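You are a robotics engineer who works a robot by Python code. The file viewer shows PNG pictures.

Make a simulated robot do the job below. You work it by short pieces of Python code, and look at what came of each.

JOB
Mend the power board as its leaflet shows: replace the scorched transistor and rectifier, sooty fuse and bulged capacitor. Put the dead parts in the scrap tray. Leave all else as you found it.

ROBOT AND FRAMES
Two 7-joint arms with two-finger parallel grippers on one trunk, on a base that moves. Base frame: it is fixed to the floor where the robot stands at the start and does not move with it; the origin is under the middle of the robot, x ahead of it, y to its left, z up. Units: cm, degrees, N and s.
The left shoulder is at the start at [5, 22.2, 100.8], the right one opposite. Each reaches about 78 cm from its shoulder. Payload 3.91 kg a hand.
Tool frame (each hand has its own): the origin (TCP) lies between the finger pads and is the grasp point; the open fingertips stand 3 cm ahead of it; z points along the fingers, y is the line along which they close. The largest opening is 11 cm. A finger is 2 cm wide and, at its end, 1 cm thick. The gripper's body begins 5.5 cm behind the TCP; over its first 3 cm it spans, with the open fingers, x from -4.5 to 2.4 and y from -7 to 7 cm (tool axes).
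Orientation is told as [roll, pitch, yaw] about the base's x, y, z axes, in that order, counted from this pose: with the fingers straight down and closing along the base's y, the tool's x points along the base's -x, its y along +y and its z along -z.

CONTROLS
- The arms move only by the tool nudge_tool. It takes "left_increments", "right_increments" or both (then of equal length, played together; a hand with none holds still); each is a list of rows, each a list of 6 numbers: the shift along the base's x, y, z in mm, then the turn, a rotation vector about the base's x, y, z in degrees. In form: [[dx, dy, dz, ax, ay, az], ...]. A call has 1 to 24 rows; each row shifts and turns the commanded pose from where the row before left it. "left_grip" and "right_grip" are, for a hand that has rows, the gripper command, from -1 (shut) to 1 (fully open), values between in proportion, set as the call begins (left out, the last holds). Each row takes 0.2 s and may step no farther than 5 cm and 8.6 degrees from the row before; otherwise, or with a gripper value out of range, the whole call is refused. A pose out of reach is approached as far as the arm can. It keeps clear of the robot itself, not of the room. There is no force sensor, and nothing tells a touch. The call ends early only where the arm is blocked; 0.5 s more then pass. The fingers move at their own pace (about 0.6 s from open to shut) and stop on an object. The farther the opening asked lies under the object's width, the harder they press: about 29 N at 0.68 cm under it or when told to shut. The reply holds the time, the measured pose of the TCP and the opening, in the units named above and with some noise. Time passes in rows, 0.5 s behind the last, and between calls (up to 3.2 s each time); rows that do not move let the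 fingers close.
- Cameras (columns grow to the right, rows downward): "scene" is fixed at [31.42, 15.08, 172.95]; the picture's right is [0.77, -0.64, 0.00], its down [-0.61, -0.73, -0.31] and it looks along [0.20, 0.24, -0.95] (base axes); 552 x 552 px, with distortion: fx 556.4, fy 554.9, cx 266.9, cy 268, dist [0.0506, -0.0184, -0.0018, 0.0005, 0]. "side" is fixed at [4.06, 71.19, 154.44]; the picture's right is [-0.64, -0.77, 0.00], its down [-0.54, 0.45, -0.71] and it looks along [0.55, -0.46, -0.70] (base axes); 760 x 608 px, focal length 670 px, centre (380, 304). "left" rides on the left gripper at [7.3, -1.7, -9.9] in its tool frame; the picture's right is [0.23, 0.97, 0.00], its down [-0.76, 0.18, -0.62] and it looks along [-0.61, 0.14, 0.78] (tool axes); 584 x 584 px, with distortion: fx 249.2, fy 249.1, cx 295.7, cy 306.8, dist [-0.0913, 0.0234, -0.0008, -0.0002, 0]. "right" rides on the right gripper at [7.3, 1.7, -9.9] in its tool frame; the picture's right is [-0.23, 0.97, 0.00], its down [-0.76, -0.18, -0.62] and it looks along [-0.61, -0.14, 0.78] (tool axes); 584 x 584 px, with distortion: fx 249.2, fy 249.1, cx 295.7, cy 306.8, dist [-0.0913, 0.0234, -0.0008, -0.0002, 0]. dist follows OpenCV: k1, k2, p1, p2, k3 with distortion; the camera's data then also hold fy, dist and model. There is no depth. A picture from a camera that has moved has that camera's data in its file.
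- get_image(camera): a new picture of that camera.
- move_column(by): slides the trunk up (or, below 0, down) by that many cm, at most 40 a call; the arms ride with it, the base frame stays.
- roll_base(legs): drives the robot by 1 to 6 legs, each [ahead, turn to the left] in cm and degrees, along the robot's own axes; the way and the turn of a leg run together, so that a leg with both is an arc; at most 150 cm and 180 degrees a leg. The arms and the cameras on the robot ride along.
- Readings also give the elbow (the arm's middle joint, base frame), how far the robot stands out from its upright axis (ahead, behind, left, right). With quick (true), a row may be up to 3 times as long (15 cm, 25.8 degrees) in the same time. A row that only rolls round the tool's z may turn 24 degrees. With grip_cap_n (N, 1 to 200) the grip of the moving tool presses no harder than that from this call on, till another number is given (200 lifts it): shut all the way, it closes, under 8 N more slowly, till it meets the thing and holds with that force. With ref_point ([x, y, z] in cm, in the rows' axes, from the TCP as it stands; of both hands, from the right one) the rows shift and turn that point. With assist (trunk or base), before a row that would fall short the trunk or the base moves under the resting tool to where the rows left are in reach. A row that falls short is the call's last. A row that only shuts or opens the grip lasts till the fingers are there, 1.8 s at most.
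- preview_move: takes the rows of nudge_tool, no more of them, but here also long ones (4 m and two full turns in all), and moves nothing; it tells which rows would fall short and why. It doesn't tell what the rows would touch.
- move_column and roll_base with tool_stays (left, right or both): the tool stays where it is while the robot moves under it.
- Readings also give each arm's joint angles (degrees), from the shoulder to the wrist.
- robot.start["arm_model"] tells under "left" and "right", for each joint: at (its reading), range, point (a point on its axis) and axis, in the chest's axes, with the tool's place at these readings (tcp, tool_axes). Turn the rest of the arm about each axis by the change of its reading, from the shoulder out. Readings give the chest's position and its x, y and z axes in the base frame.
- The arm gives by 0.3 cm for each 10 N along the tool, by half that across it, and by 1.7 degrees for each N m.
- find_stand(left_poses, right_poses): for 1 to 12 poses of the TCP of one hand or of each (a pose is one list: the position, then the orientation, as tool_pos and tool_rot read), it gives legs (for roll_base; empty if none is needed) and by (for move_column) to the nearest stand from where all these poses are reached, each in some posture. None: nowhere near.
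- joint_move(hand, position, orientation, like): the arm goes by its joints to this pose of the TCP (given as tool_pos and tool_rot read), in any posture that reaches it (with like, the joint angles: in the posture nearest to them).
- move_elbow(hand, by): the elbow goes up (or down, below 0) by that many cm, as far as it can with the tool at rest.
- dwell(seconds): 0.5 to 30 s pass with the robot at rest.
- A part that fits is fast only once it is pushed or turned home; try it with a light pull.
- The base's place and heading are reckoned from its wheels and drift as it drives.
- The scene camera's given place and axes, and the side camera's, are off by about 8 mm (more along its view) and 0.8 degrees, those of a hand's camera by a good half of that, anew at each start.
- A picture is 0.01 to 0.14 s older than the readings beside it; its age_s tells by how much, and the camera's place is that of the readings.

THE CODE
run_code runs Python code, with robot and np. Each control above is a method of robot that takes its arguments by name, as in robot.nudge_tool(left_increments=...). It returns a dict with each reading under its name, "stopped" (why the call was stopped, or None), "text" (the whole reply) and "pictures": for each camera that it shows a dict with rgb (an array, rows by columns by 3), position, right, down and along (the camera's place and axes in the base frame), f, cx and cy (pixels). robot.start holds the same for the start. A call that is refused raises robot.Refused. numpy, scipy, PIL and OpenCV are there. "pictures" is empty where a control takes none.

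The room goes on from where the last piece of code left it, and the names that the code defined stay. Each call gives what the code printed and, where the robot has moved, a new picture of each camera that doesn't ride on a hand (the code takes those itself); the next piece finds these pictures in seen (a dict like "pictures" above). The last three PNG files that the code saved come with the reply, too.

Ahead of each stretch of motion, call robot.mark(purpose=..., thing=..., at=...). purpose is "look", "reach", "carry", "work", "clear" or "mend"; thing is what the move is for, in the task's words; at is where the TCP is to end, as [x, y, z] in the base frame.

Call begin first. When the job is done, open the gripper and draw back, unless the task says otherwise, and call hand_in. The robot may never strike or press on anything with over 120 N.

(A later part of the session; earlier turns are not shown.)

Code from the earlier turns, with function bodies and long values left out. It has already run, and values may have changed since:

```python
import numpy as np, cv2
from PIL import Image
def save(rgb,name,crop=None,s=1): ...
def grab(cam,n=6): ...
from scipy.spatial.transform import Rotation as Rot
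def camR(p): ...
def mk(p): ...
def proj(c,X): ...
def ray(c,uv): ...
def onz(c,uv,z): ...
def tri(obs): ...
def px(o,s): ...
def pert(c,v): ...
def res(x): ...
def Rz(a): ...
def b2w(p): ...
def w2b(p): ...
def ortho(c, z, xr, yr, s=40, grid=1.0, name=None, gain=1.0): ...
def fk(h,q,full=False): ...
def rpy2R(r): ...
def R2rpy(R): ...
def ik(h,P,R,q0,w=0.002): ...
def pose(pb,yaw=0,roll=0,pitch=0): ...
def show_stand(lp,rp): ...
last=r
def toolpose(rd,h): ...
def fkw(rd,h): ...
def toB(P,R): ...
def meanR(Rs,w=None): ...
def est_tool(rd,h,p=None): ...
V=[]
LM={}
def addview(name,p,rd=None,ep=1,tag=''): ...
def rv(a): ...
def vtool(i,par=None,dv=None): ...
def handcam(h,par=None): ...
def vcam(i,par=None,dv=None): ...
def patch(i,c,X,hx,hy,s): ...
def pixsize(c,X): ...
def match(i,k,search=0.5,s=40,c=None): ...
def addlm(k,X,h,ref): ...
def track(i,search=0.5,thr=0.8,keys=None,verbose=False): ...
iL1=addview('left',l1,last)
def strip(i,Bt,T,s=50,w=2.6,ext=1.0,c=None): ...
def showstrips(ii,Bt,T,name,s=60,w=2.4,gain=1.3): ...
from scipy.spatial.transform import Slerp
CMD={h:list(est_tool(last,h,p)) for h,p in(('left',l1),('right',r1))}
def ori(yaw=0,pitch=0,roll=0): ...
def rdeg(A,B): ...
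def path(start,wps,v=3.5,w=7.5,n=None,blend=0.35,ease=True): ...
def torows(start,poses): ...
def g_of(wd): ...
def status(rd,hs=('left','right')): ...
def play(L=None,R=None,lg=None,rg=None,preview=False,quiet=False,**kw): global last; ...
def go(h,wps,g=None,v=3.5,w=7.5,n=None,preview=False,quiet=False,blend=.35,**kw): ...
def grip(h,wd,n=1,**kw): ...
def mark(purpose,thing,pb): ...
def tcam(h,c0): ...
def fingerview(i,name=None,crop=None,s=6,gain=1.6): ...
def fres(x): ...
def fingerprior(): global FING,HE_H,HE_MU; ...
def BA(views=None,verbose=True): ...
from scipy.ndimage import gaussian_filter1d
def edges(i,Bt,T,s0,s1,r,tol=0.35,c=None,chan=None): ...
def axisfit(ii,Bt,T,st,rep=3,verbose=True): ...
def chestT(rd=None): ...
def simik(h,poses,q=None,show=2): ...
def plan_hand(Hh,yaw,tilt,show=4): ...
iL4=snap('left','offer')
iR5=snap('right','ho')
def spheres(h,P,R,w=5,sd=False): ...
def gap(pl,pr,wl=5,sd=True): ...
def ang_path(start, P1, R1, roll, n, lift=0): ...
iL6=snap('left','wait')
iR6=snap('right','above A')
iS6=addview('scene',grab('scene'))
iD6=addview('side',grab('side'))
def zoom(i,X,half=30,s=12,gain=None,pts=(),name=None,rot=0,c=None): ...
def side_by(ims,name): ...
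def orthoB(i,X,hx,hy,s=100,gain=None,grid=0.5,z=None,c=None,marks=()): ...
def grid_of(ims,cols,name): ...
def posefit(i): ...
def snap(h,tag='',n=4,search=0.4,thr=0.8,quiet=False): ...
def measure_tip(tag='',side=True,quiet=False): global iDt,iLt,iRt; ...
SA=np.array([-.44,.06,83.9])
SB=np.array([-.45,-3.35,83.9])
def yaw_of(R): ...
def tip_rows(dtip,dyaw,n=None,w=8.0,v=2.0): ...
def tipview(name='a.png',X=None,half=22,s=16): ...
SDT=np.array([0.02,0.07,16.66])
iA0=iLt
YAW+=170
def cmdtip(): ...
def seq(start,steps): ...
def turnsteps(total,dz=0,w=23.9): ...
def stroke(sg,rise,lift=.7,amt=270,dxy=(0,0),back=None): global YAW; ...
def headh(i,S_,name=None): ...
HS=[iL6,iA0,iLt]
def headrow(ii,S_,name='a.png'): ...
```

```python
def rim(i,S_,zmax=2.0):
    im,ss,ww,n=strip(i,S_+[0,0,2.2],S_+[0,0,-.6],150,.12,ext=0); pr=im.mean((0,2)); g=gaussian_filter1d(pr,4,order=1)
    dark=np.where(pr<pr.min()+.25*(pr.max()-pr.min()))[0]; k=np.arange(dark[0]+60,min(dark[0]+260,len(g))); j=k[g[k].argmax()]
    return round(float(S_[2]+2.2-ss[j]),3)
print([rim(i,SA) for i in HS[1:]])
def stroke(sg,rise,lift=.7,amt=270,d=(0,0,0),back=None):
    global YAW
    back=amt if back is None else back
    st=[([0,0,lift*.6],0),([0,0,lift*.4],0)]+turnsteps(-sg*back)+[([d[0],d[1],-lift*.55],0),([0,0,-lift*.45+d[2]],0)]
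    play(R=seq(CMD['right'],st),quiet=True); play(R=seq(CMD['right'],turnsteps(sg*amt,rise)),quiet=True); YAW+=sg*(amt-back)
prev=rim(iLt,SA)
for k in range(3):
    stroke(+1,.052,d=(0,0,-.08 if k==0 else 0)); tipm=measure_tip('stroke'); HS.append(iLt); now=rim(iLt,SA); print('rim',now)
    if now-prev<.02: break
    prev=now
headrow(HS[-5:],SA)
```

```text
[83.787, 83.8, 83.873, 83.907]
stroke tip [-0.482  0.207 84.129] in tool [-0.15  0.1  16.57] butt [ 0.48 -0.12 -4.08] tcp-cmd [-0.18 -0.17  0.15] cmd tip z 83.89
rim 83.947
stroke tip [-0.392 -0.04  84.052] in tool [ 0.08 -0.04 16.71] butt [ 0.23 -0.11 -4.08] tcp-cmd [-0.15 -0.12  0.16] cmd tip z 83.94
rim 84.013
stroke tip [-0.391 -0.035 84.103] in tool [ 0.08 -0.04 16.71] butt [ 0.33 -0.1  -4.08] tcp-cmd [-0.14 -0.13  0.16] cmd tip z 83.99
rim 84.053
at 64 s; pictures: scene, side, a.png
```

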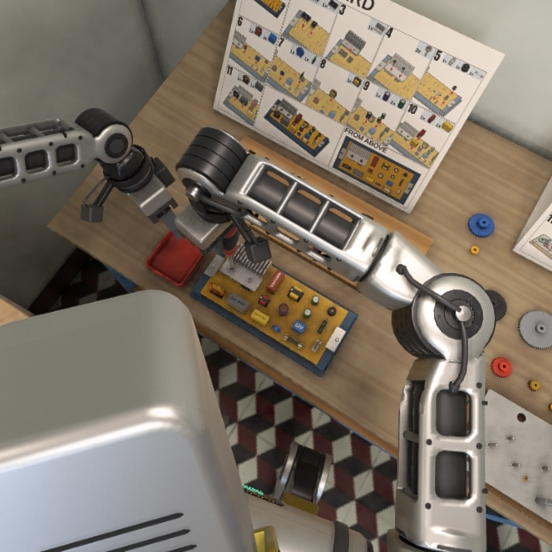

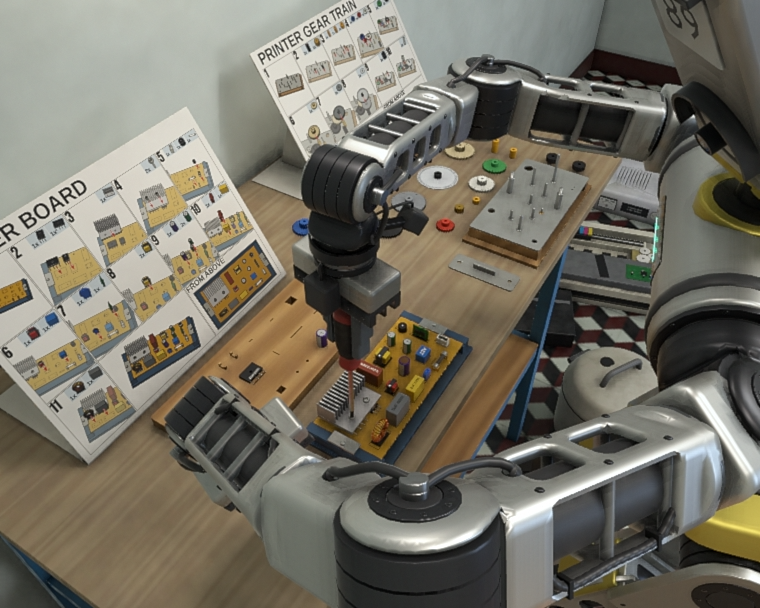

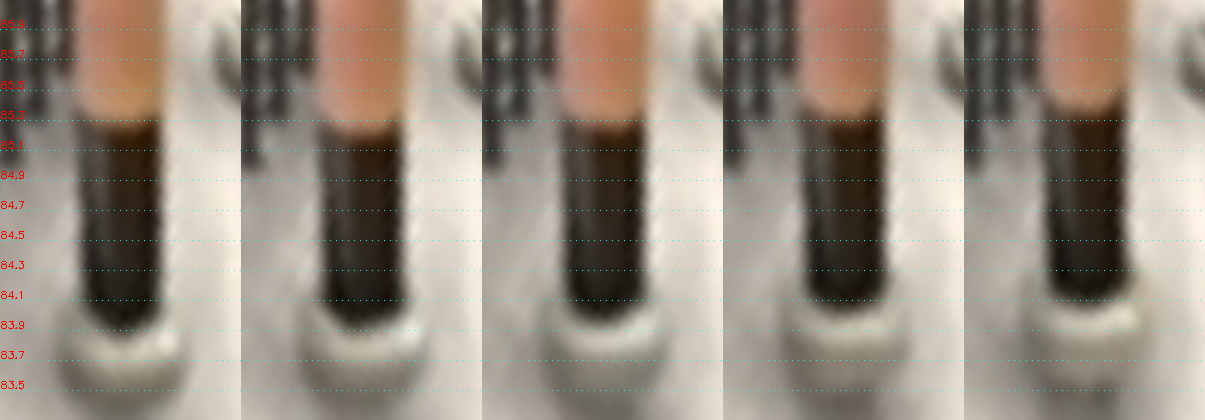

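```python
def up_back(sg,lift=.7,back=270):
    global YAW
    play(R=seq(CMD['right'],[([0,0,lift*.6],0),([0,0,lift*.4],0)]+turnsteps(-sg*back)),quiet=True); YAW-=sg*back
def down_turn(sg,rise,lift=.7,amt=270,d=(0,0,0)):
    global YAW
    play(R=seq(CMD['right'],[([d[0],d[1],-lift*.55],0),([0,0,-lift*.45+d[2]],0)]+turnsteps(sg*amt,rise)),quiet=True); YAW+=sg*amt
UP=[]
prev=rim(iLt,SA); lifted=False
for k in range(3):
    up_back(+1); iu=snap('left','lifted',quiet=True); UP.append(iu); ru=rim(iu,SA); print('lifted rim',ru)
    if ru-prev>.55: lifted=True; break
    down_turn(+1,.052); iLt=snap('left','turned',quiet=True); HS.append(iLt); UP.append(iLt); now=rim(iLt,SA); print('rim',now)
    if now-prev<.02: break
    prev=now
print(lifted); headrow(UP[-6:],SA)
```

```text
lifted rim 84.047
rim 84.12
lifted rim 84.093
rim 84.087
False
at 77 s; pictures: scene, side, a.png
```

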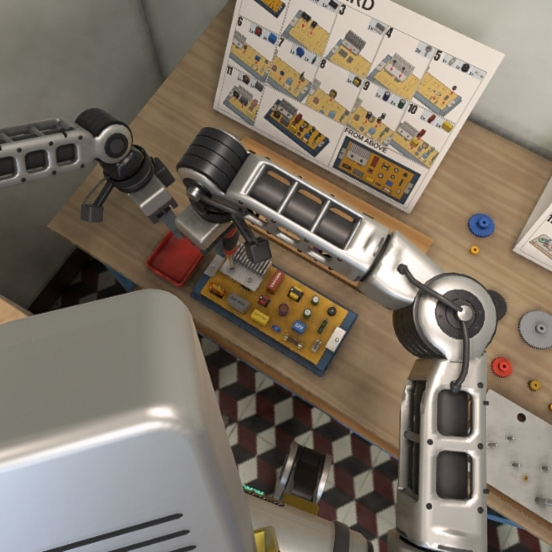

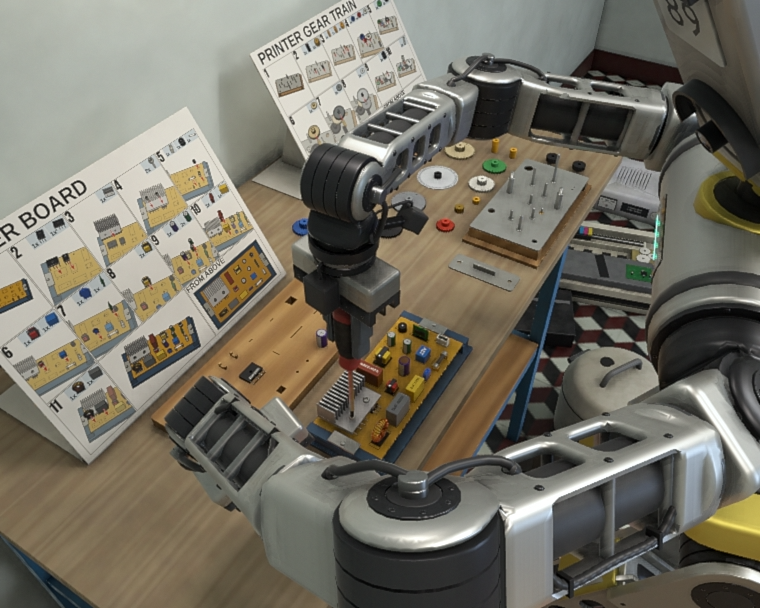

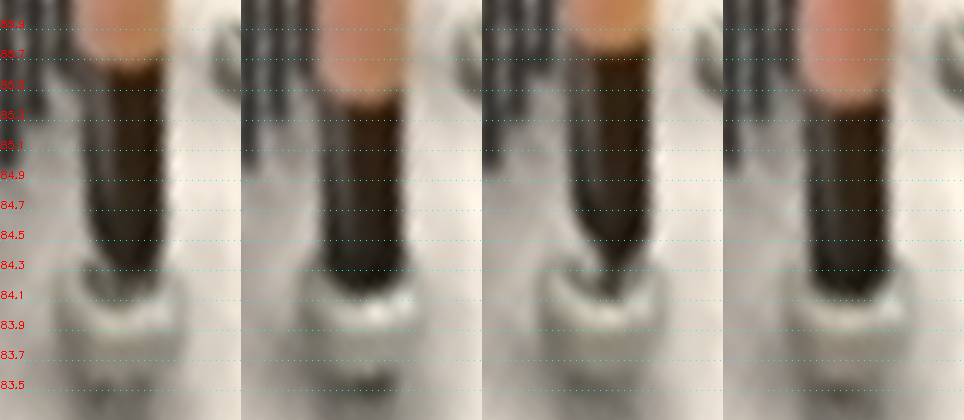

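```python
ZTOP_A=cmdtip().copy(); print(ZTOP_A)
play(R=seq(CMD['right'],[([0,0,.3],0),([0,0,.4],0),([0,0,.4],0),([0,0,.3],0)]))
tipm=measure_tip('lift'); tipview(half=26,s=14)
```

```text
[-0.43148384  0.15607139 84.09798338]
right B [ -0.5    0.14 101.84] err [-0.14 -0.03 -0.32] [ 0.1 -0.2 -0.2] w 2.9 q [97.8, -9.8, -81.7, 69.6, -85.3, 99.1, -167.1] elb [ -1. -28. 116.]
t 78.3 chest [16.5, 9.88, 111.8] stopped None
lift tip [-0.494  0.002 85.201] in tool [ 0.1   0.03 16.69] butt [ 0.19 -0.15 -4.08] tcp-cmd [-0.15 -0.11 -0.27] cmd tip z 85.5
at 78 s; pictures: scene, side, a.png
```

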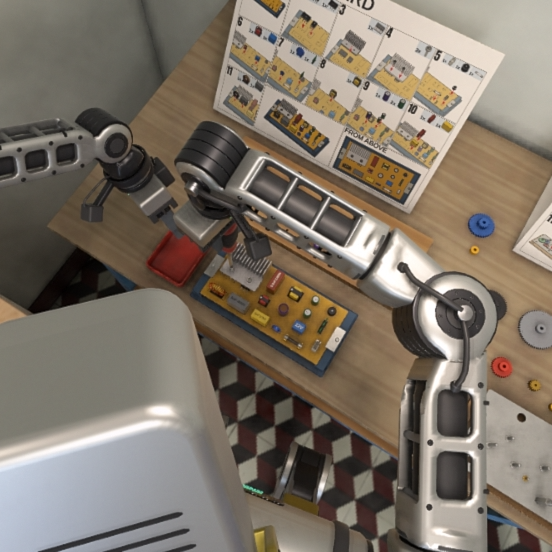

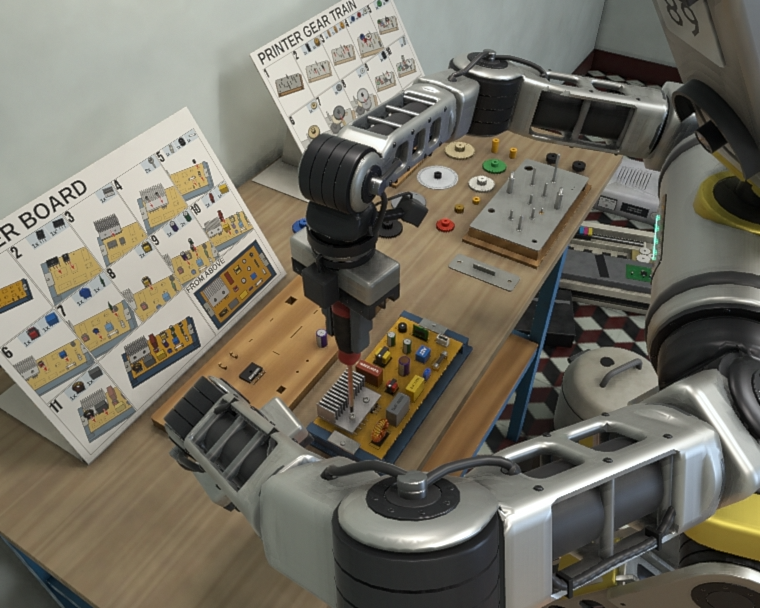

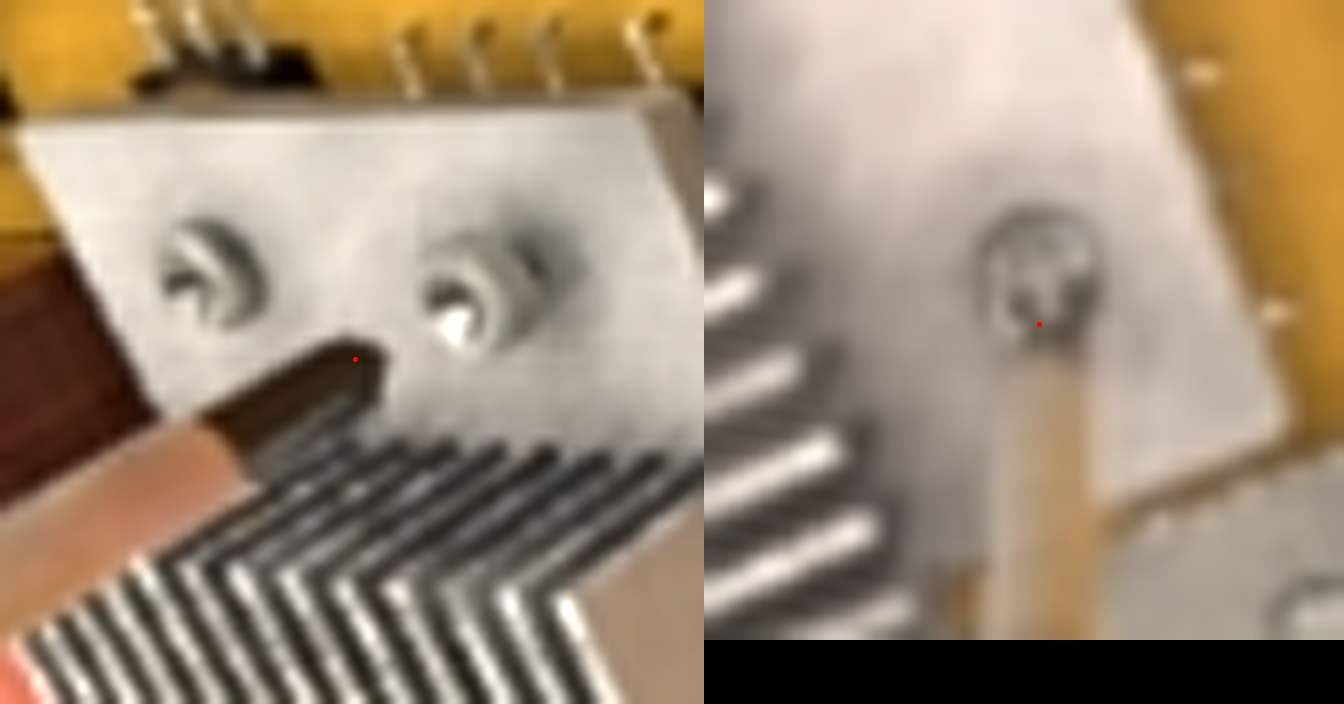

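```python
mark('reach','heat sink screw',SB+[0,0,16.6])
st=turnsteps(-330); n=len(st); d=np.array([SB[0]-SA[0]+.03,SB[1]-SA[1],0])
wy=np.array([1]*9+[0]*(n-9),float); wy/=wy.sum(); wz=np.array([0]*(n-6)+[1]*6,float); wz/=wz.sum()
st=[(d*wy[k]+np.array([0,0,-1.0])*wz[k],a) for k,(_,a) in enumerate(st)]
play(R=seq(CMD['right'],st)); YAW-=330
tipm=measure_tip('near B'); tipview(half=22,s=16); print(SB)
```

```text
Traceback (most recent call last):
  File "code41", line 6, in <module>
    play(R=seq(CMD['right'],st)); YAW-=330
    ~~~~^^^^^^^^^^^^^^^^^^^^^^^^
  File "code16", line 49, in play
    last=robot.nudge_tool(**k)
Refused: row 1 steps farther than a row can; nothing moved
at 78 s; pictures: scene, side
```

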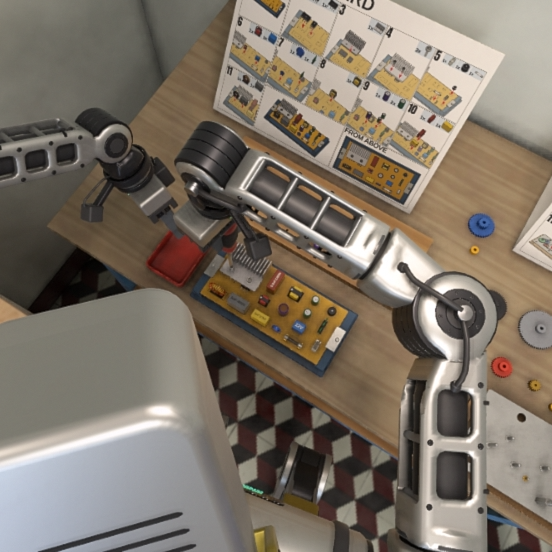

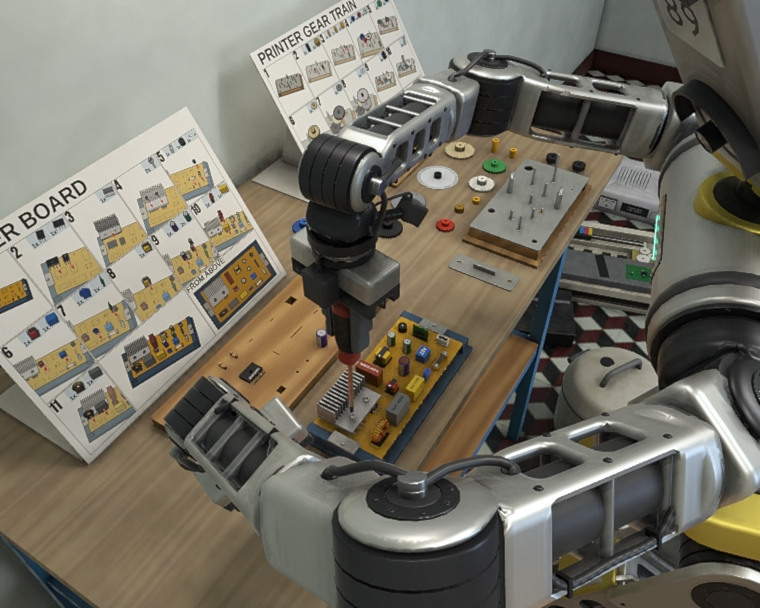

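```python
st=[(d*.25,-8),(d*.45,-8),(d*.3,-8)]+turnsteps(-330+40)+[([0,0,-.6],-8),([0,0,-.4],-8)]
play(R=seq(CMD['right'],st)); YAW-=330
tipm=measure_tip('near B'); tipview(half=22,s=16); print(SB)
```

```text
right B [ -0.45  -3.34 100.82] err [-0.09 -0.13 -0.34] [-0.   0.   0.1] w 2.9 q [109.9, -2.5, -98.3, 80.0, -68.7, 84.9, 162.5] elb [ -1. -32. 122.]
t 82.2 chest [16.5, 9.88, 111.8] stopped None
near B tip [-0.516 -3.439 84.219] in tool [-0.07  0.03 16.6 ] butt [ 0.48 -0.08 -4.08] tcp-cmd [-0.08 -0.3  -0.34] cmd tip z 84.5
[-0.45 -3.35 83.9 ]
at 82 s; pictures: scene, side, a.png
```

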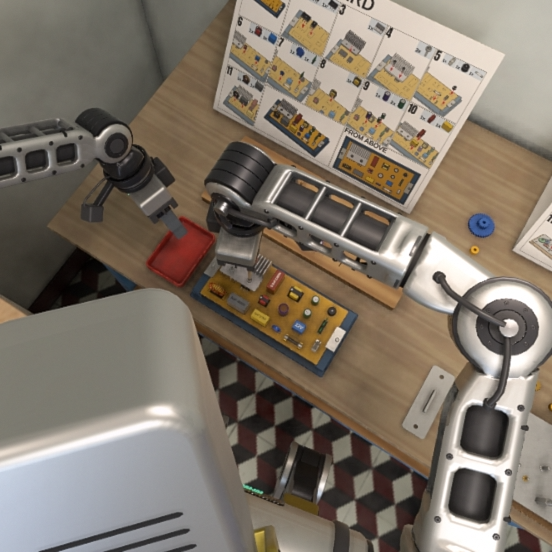

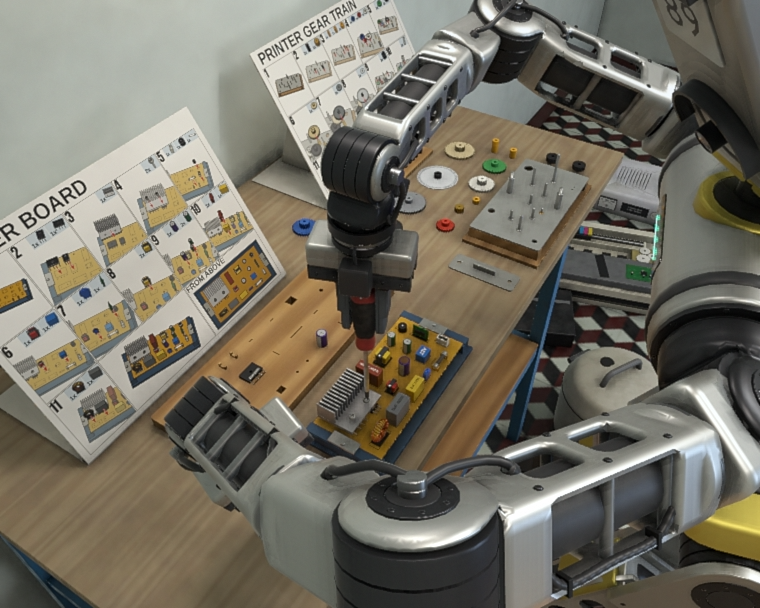

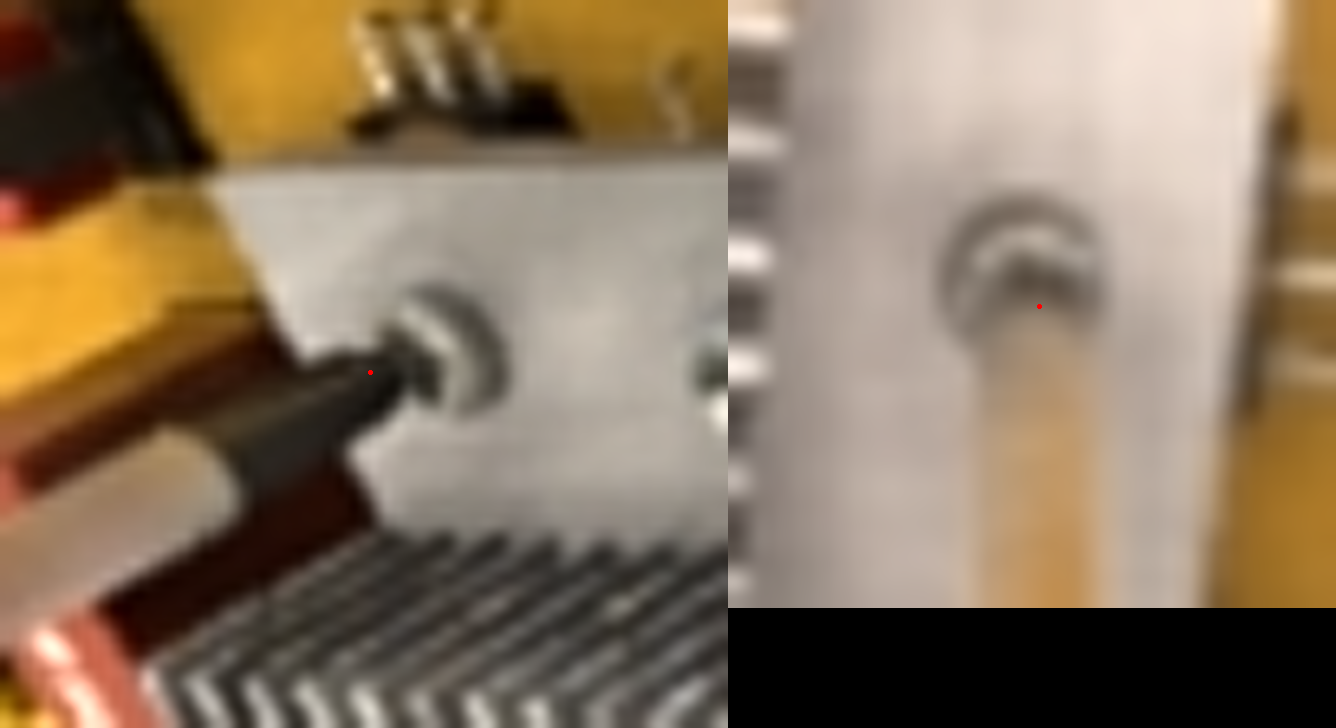

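```python
mark('work','heat sink screw',SB+[0,0,16.4])
play(R=seq(CMD['right'],[([.06,.07,-.15],0),([0,0,-.25],0),([0,0,-.25],0)]+turnsteps(328,.05))); YAW+=328
tipm=measure_tip('B 1'); HB=[iL6,iLt]; print(rim(iLt,SB)); headrow(HB,SB)
```

```text
right B [ -0.34  -3.32 100.53] err [-0.06 -0.14 -0.03] [-0.2 -0.1 -0. ] w 2.9 q [96.2, -2.8, -82.6, 79.5, -85.1, 98.2, -162.5] elb [  1. -32. 115.]
t 86.2 chest [16.47, 9.85, 111.8] stopped None
B 1 tip [-0.421 -3.469 83.862] in tool [ 0.11 -0.03 16.69] butt [ 0.21 -0.13 -4.08] tcp-cmd [-0.16 -0.14 -0.  ] cmd tip z 83.9
83.84
at 86 s; pictures: scene, side, a.png
```

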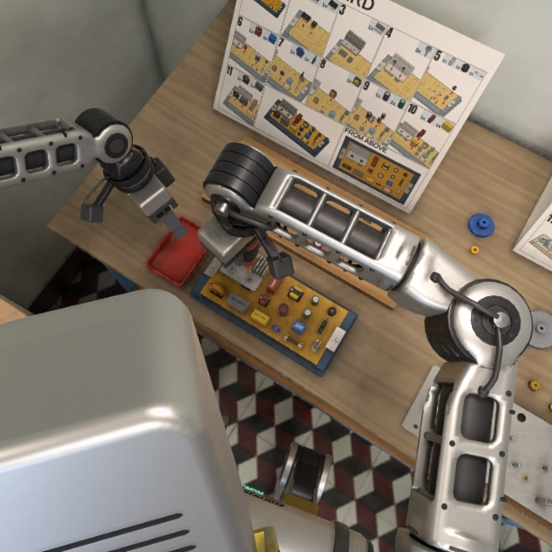

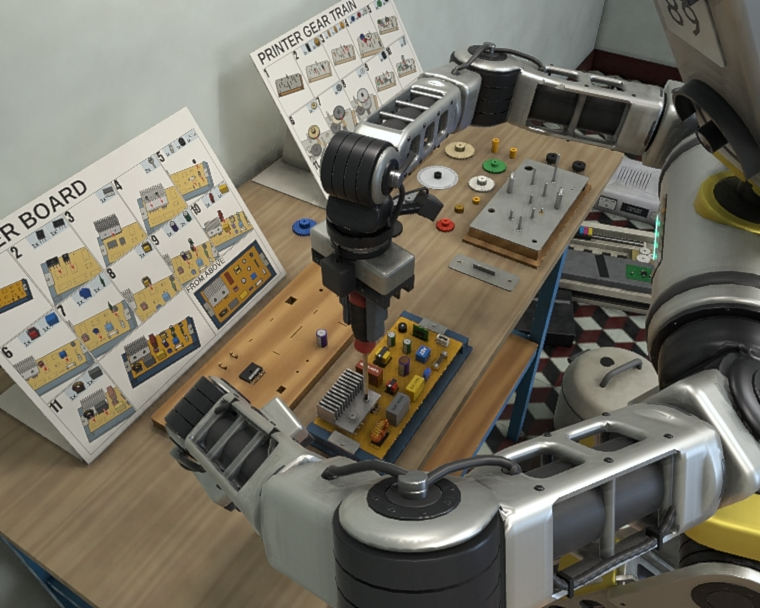

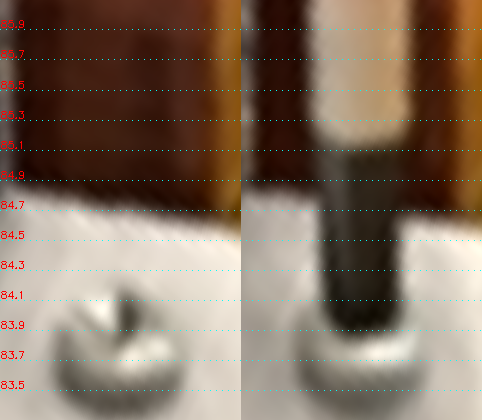

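```python
prev=rim(iLt,SB)
for k in range(6):
    stroke(+1,.052,lift=.75); iLt=snap('left','turned',quiet=True); HB.append(iLt); now=rim(iLt,SB); print('rim',now,'j7',last['right_joint angles'][6])
    if now-prev<.012: break
    prev=now
headrow(HB[-6:],SB)
```

```text
rim 83.887 j7 -162.4
rim 83.967 j7 -162.8
rim 84.0 j7 -162.6
rim 84.053 j7 -162.2
rim 84.113 j7 -162.3
rim 84.127 j7 -162.3
at 124 s; pictures: scene, side, a.png
```

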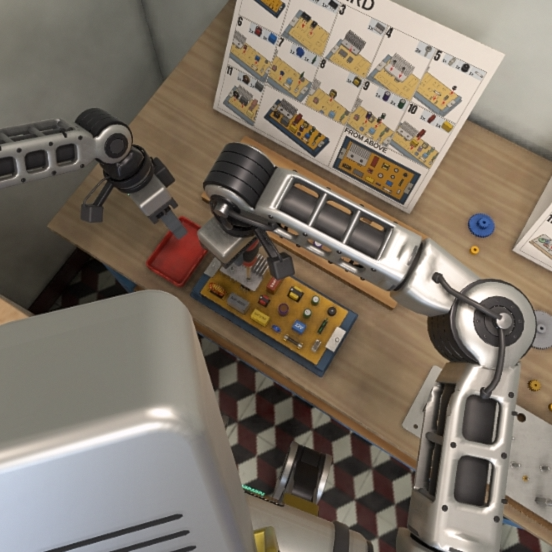

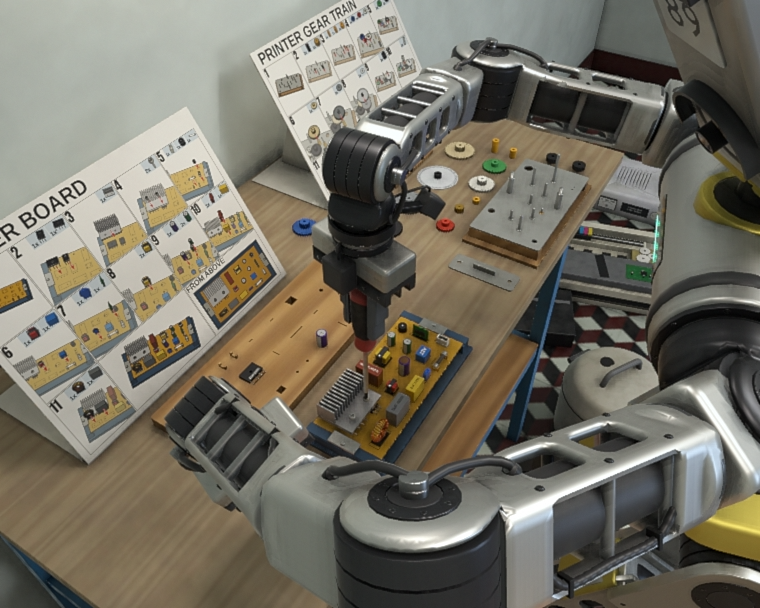

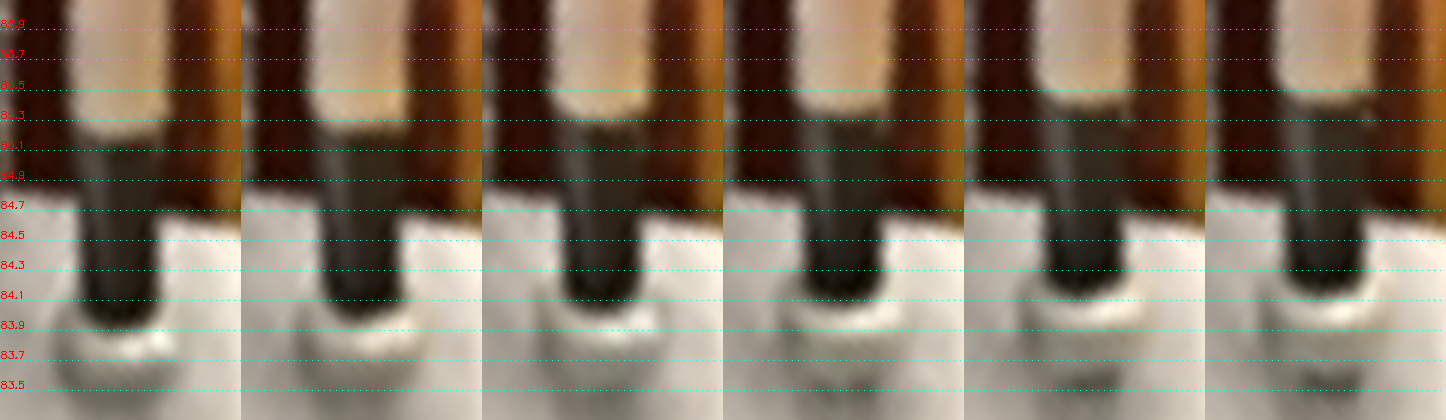

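```python
ZTOP_B=cmdtip().copy()
BA(views=[i for i in range(len(V)) if i<=20 or V[i]['cam']=='right'],verbose=1)
for i in range(21,len(V)):
    if V[i]['cam']=='left': posefit(i)
print([(i,V[i]['cam'],V[i]['tag']) for i in range(len(V)) if V[i]['cam']=='right'])
Xc=np.array([2.2,-3,85.7])
grid_of([orthoB(i,Xc,2.6,6,60,z=85.7,grid=1) for i in(iR6,iR5,iL6,iD6,iS6,iL4)],2,'a.png')
print({k:LM[k]['X'].round(2).tolist() for k in('brown','peg1','peg2','pcbFL','pcbFR','clampL','grey','sq1')})
```

```text
left [-0.01  0.03  0.08  0.34 -0.19  0.06] sd [0.03 0.02 0.05 0.05 0.06 0.06]
right [ 0.27  0.02  0.34  0.05 -0.35  0.18] sd [0.02 0.02 0.05 0.03 0.04 0.06]
62 right B 1 19 med px 0.08 [-0.04  0.05 -0.02  0.04  0.05  0.02]
[(3, 'right', ''), (5, 'right', ''), (10, 'right', 'offer'), (14, 'right', 'ho'), (18, 'right', 'above A'), (22, 'right', 'start'), (25, 'right', 'near A'), (28, 'right', 'seat A'), (31, 'right', 'turn 90'), (34, 'right', 'turn 260'), (37, 'right', 'stroke'), (40, 'right', 'stroke'), (43, 'right', 'stroke'), (46, 'right', 'stroke'), (49, 'right', 'stroke'), (56, 'right', 'lift'), (59, 'right', 'near B'), (62, 'right', 'B 1')]
{'brown': [1.8, -7.23, 85.11], 'peg1': [18.09, -18.99, 81.76], 'peg2': [18.11, -24.58, 81.77], 'pcbFL': [-6.34, 2.42, 82.51], 'pcbFR': [-6.38, -19.98, 82.67], 'clampL': [-1.11, 3.26, 82.75], 'grey': [-4.73, -3.97, 85.35], 'sq1': [11.33, 0.01, 81.76]}
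at 124 s; pictures: a.png
```

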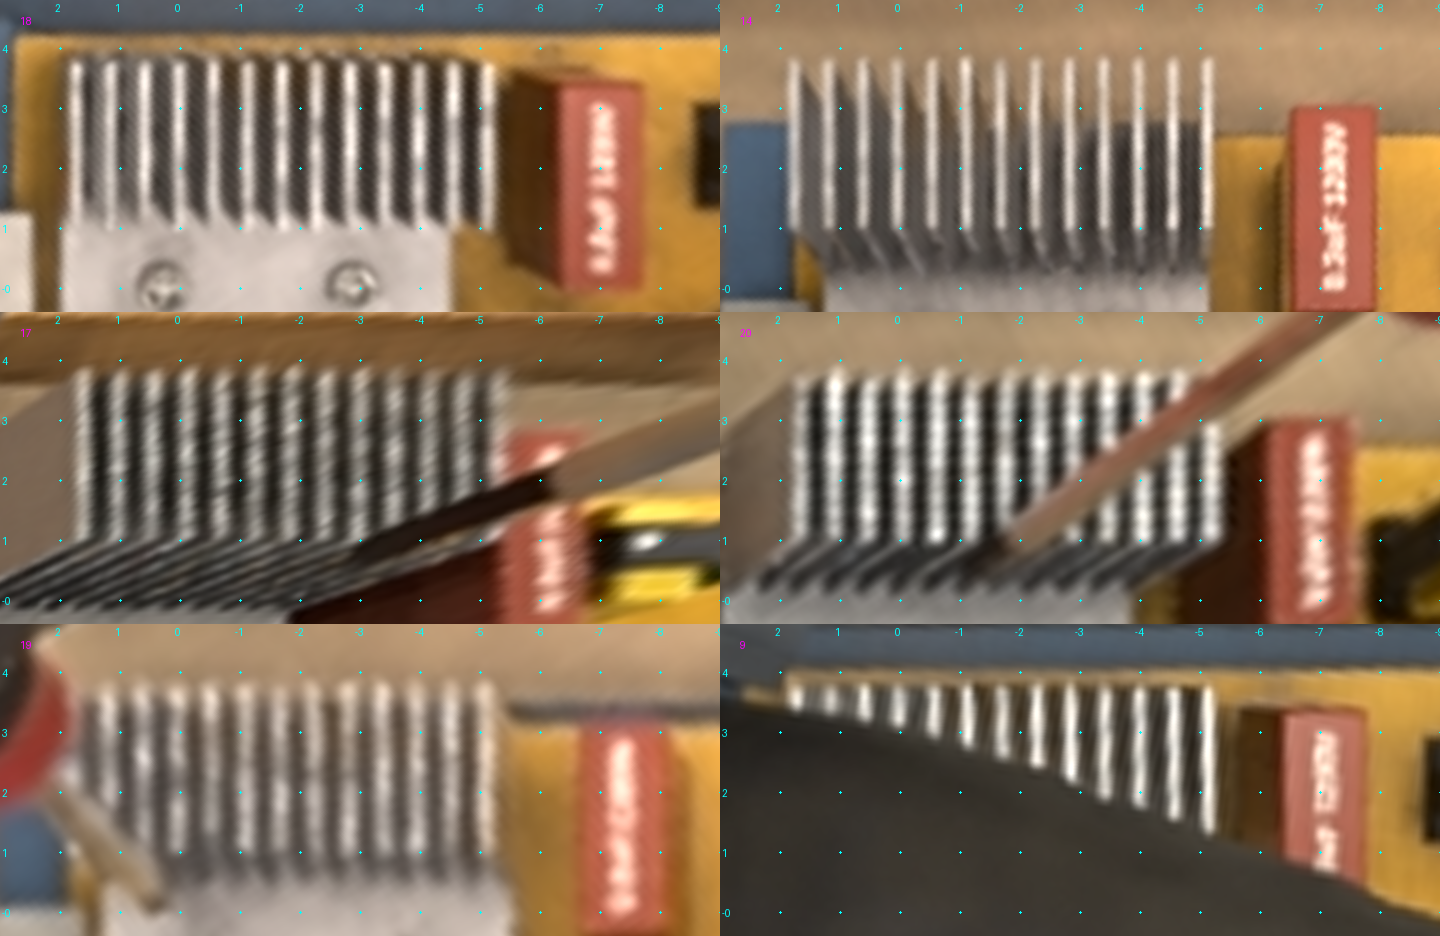

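```python
RY_END=CMD['right'][1].copy(); print(yaw_of(RY_END),YAW)
Rpk=rv([18,-8,0])@ori(YAW); Ppk=np.array([-6,-33,104.])
wR=[(CMD['right'][0]+[0,0,4],CMD['right'][1]),(Ppk,Rpk)]
pR=path(CMD['right'],wR,3.3,6)
Rhs=ori(0,-20); tipc=np.array([2.5,-1.68,84.5]); Phs=tipc-Rhs[:,2]*2.9
wL=[(np.array([1,7,92.]),None),(Phs+[0,0,3.2],Rhs)]
wL[0]=(wL[0][0],Slerp([0,1],Rot.from_matrix([CMD['left'][1],Rhs]))(.45).as_matrix())
pL=[tuple(CMD['left'])]*4+path(CMD['left'],wL,2.2,5)
n=max(len(pL),len(pR)); print(len(pL),len(pR))
pad=lambda p,n:list(p)+[p[-1]]*(n-len(p))
print([round(gap(a,b,7.4),1) for a,b in zip(pad(pL,n),pad(pR,n))])
play(L=pL,R=pR,preview=True); simik('left',pL,show=30); simik('right',pR,show=30)
Ppark=Phs+[18.1-2.4,-21.79+1.68,-.8]
print(gap((Ppark,Rhs),(Ppk,Rpk),7.4))
p2=pL[4:]+path(pL[-1],[(Ppark+[0,0,3],Rhs),(Ppark,Rhs)],4); play(L=p2,preview=True); simik('left',p2,show=30)
```

```text
77.99999999999993 78.0
13 12
[10.5, 11.5, 13.6, 16.2, 17.8, 18.6, 19.4, 20.3, 21.0, 21.7, 22.4, 21.9, 21.0]
preview: left hand would fall short: row 13 (row 13: joint 1, 2 at its end (1 is at the shoulder); short by 0.3 cm and 1.0 degrees; no clear posture reaches the last pose from here; it does with the base 10.0 cm ahead and 0.0 to the left; it does with the tool turned by [-27.0, -9.0, -10.0] degrees about the base axes; with assist the robot looks for a place from which the rows are in reach)
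right hand would fall short: row 12 (row 12: joint 4 at its end (1 is at the shoulder); short by 1.2 cm and 1.0 degrees; the last pose is in reach with the trunk moved by -5.0 cm; with assist the robot looks for a place from which the rows are in reach)
0 [-62. 130.  39.  96. 129. -55. -11.] 0.0 elb [-24.  27. 120.]
12 [-66. 147.  56. 121.  76. -56.  79.] 0.3 elb [-17.  22. 121.]
0 [  99.   -3.  -82.   78.  -83.   99. -163.] 0.0 elb [  0. -32. 117.]
11 [  93.   72.  -63.  144.  -72.   88. -171.] 0.15 elb [-11. -66. 113.]
8.070343599456578
preview: left hand would fall short: row 7, 8, 9, 10, 11, 12, 13, 14, 15, 16, 17 (row 7: the arm would meet the other arm; short by 1.8 cm and 4.0 degrees; the last pose is in reach with the trunk moved by 10.0 cm; with assist the robot looks for a place from which the rows are in reach)
0 [-60. 131.  38.  99. 128. -53.  -7.] 0.0 elb [-24.  27. 121.]
17 [-66. 147.  55. 113.  75. -26.  74.] 20.7 elb [-17.  22. 121.]
at 124 s; pictures: scene, side
```

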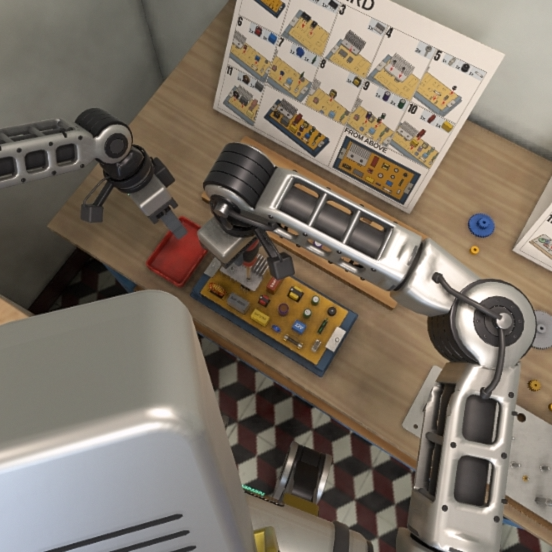

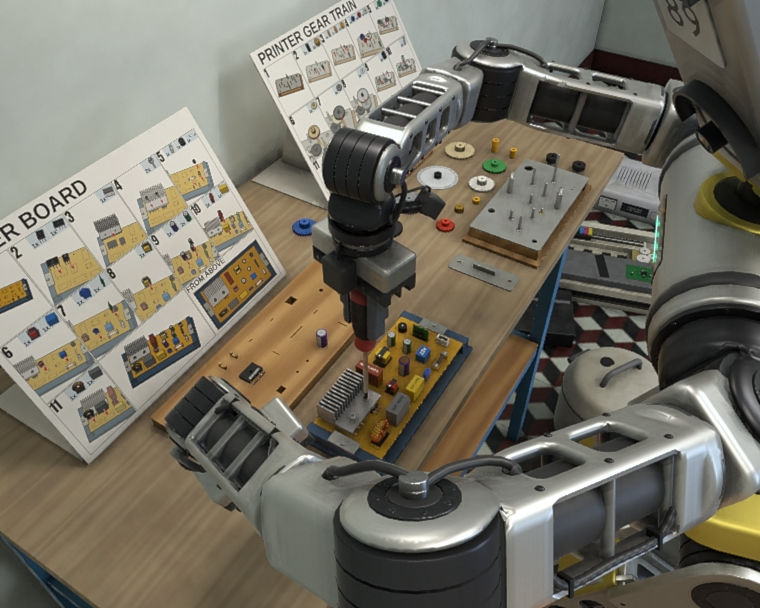

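```python
save(np.clip(V[25]['c0']['rgb']*1.4,0,255),'a.png',s=2); save(np.clip(V[18]['c0']['rgb']*1.4,0,255),'b.png',crop=(0,270,150,584),s=4)
grid_of([orthoB(i,np.array([-50,35,93.5]),30,30,11,grid=5) for i in(18,25,iL1,59)],2,'c.png')
```

```text
at 124 s; pictures: a.png, b.png, c.png
```

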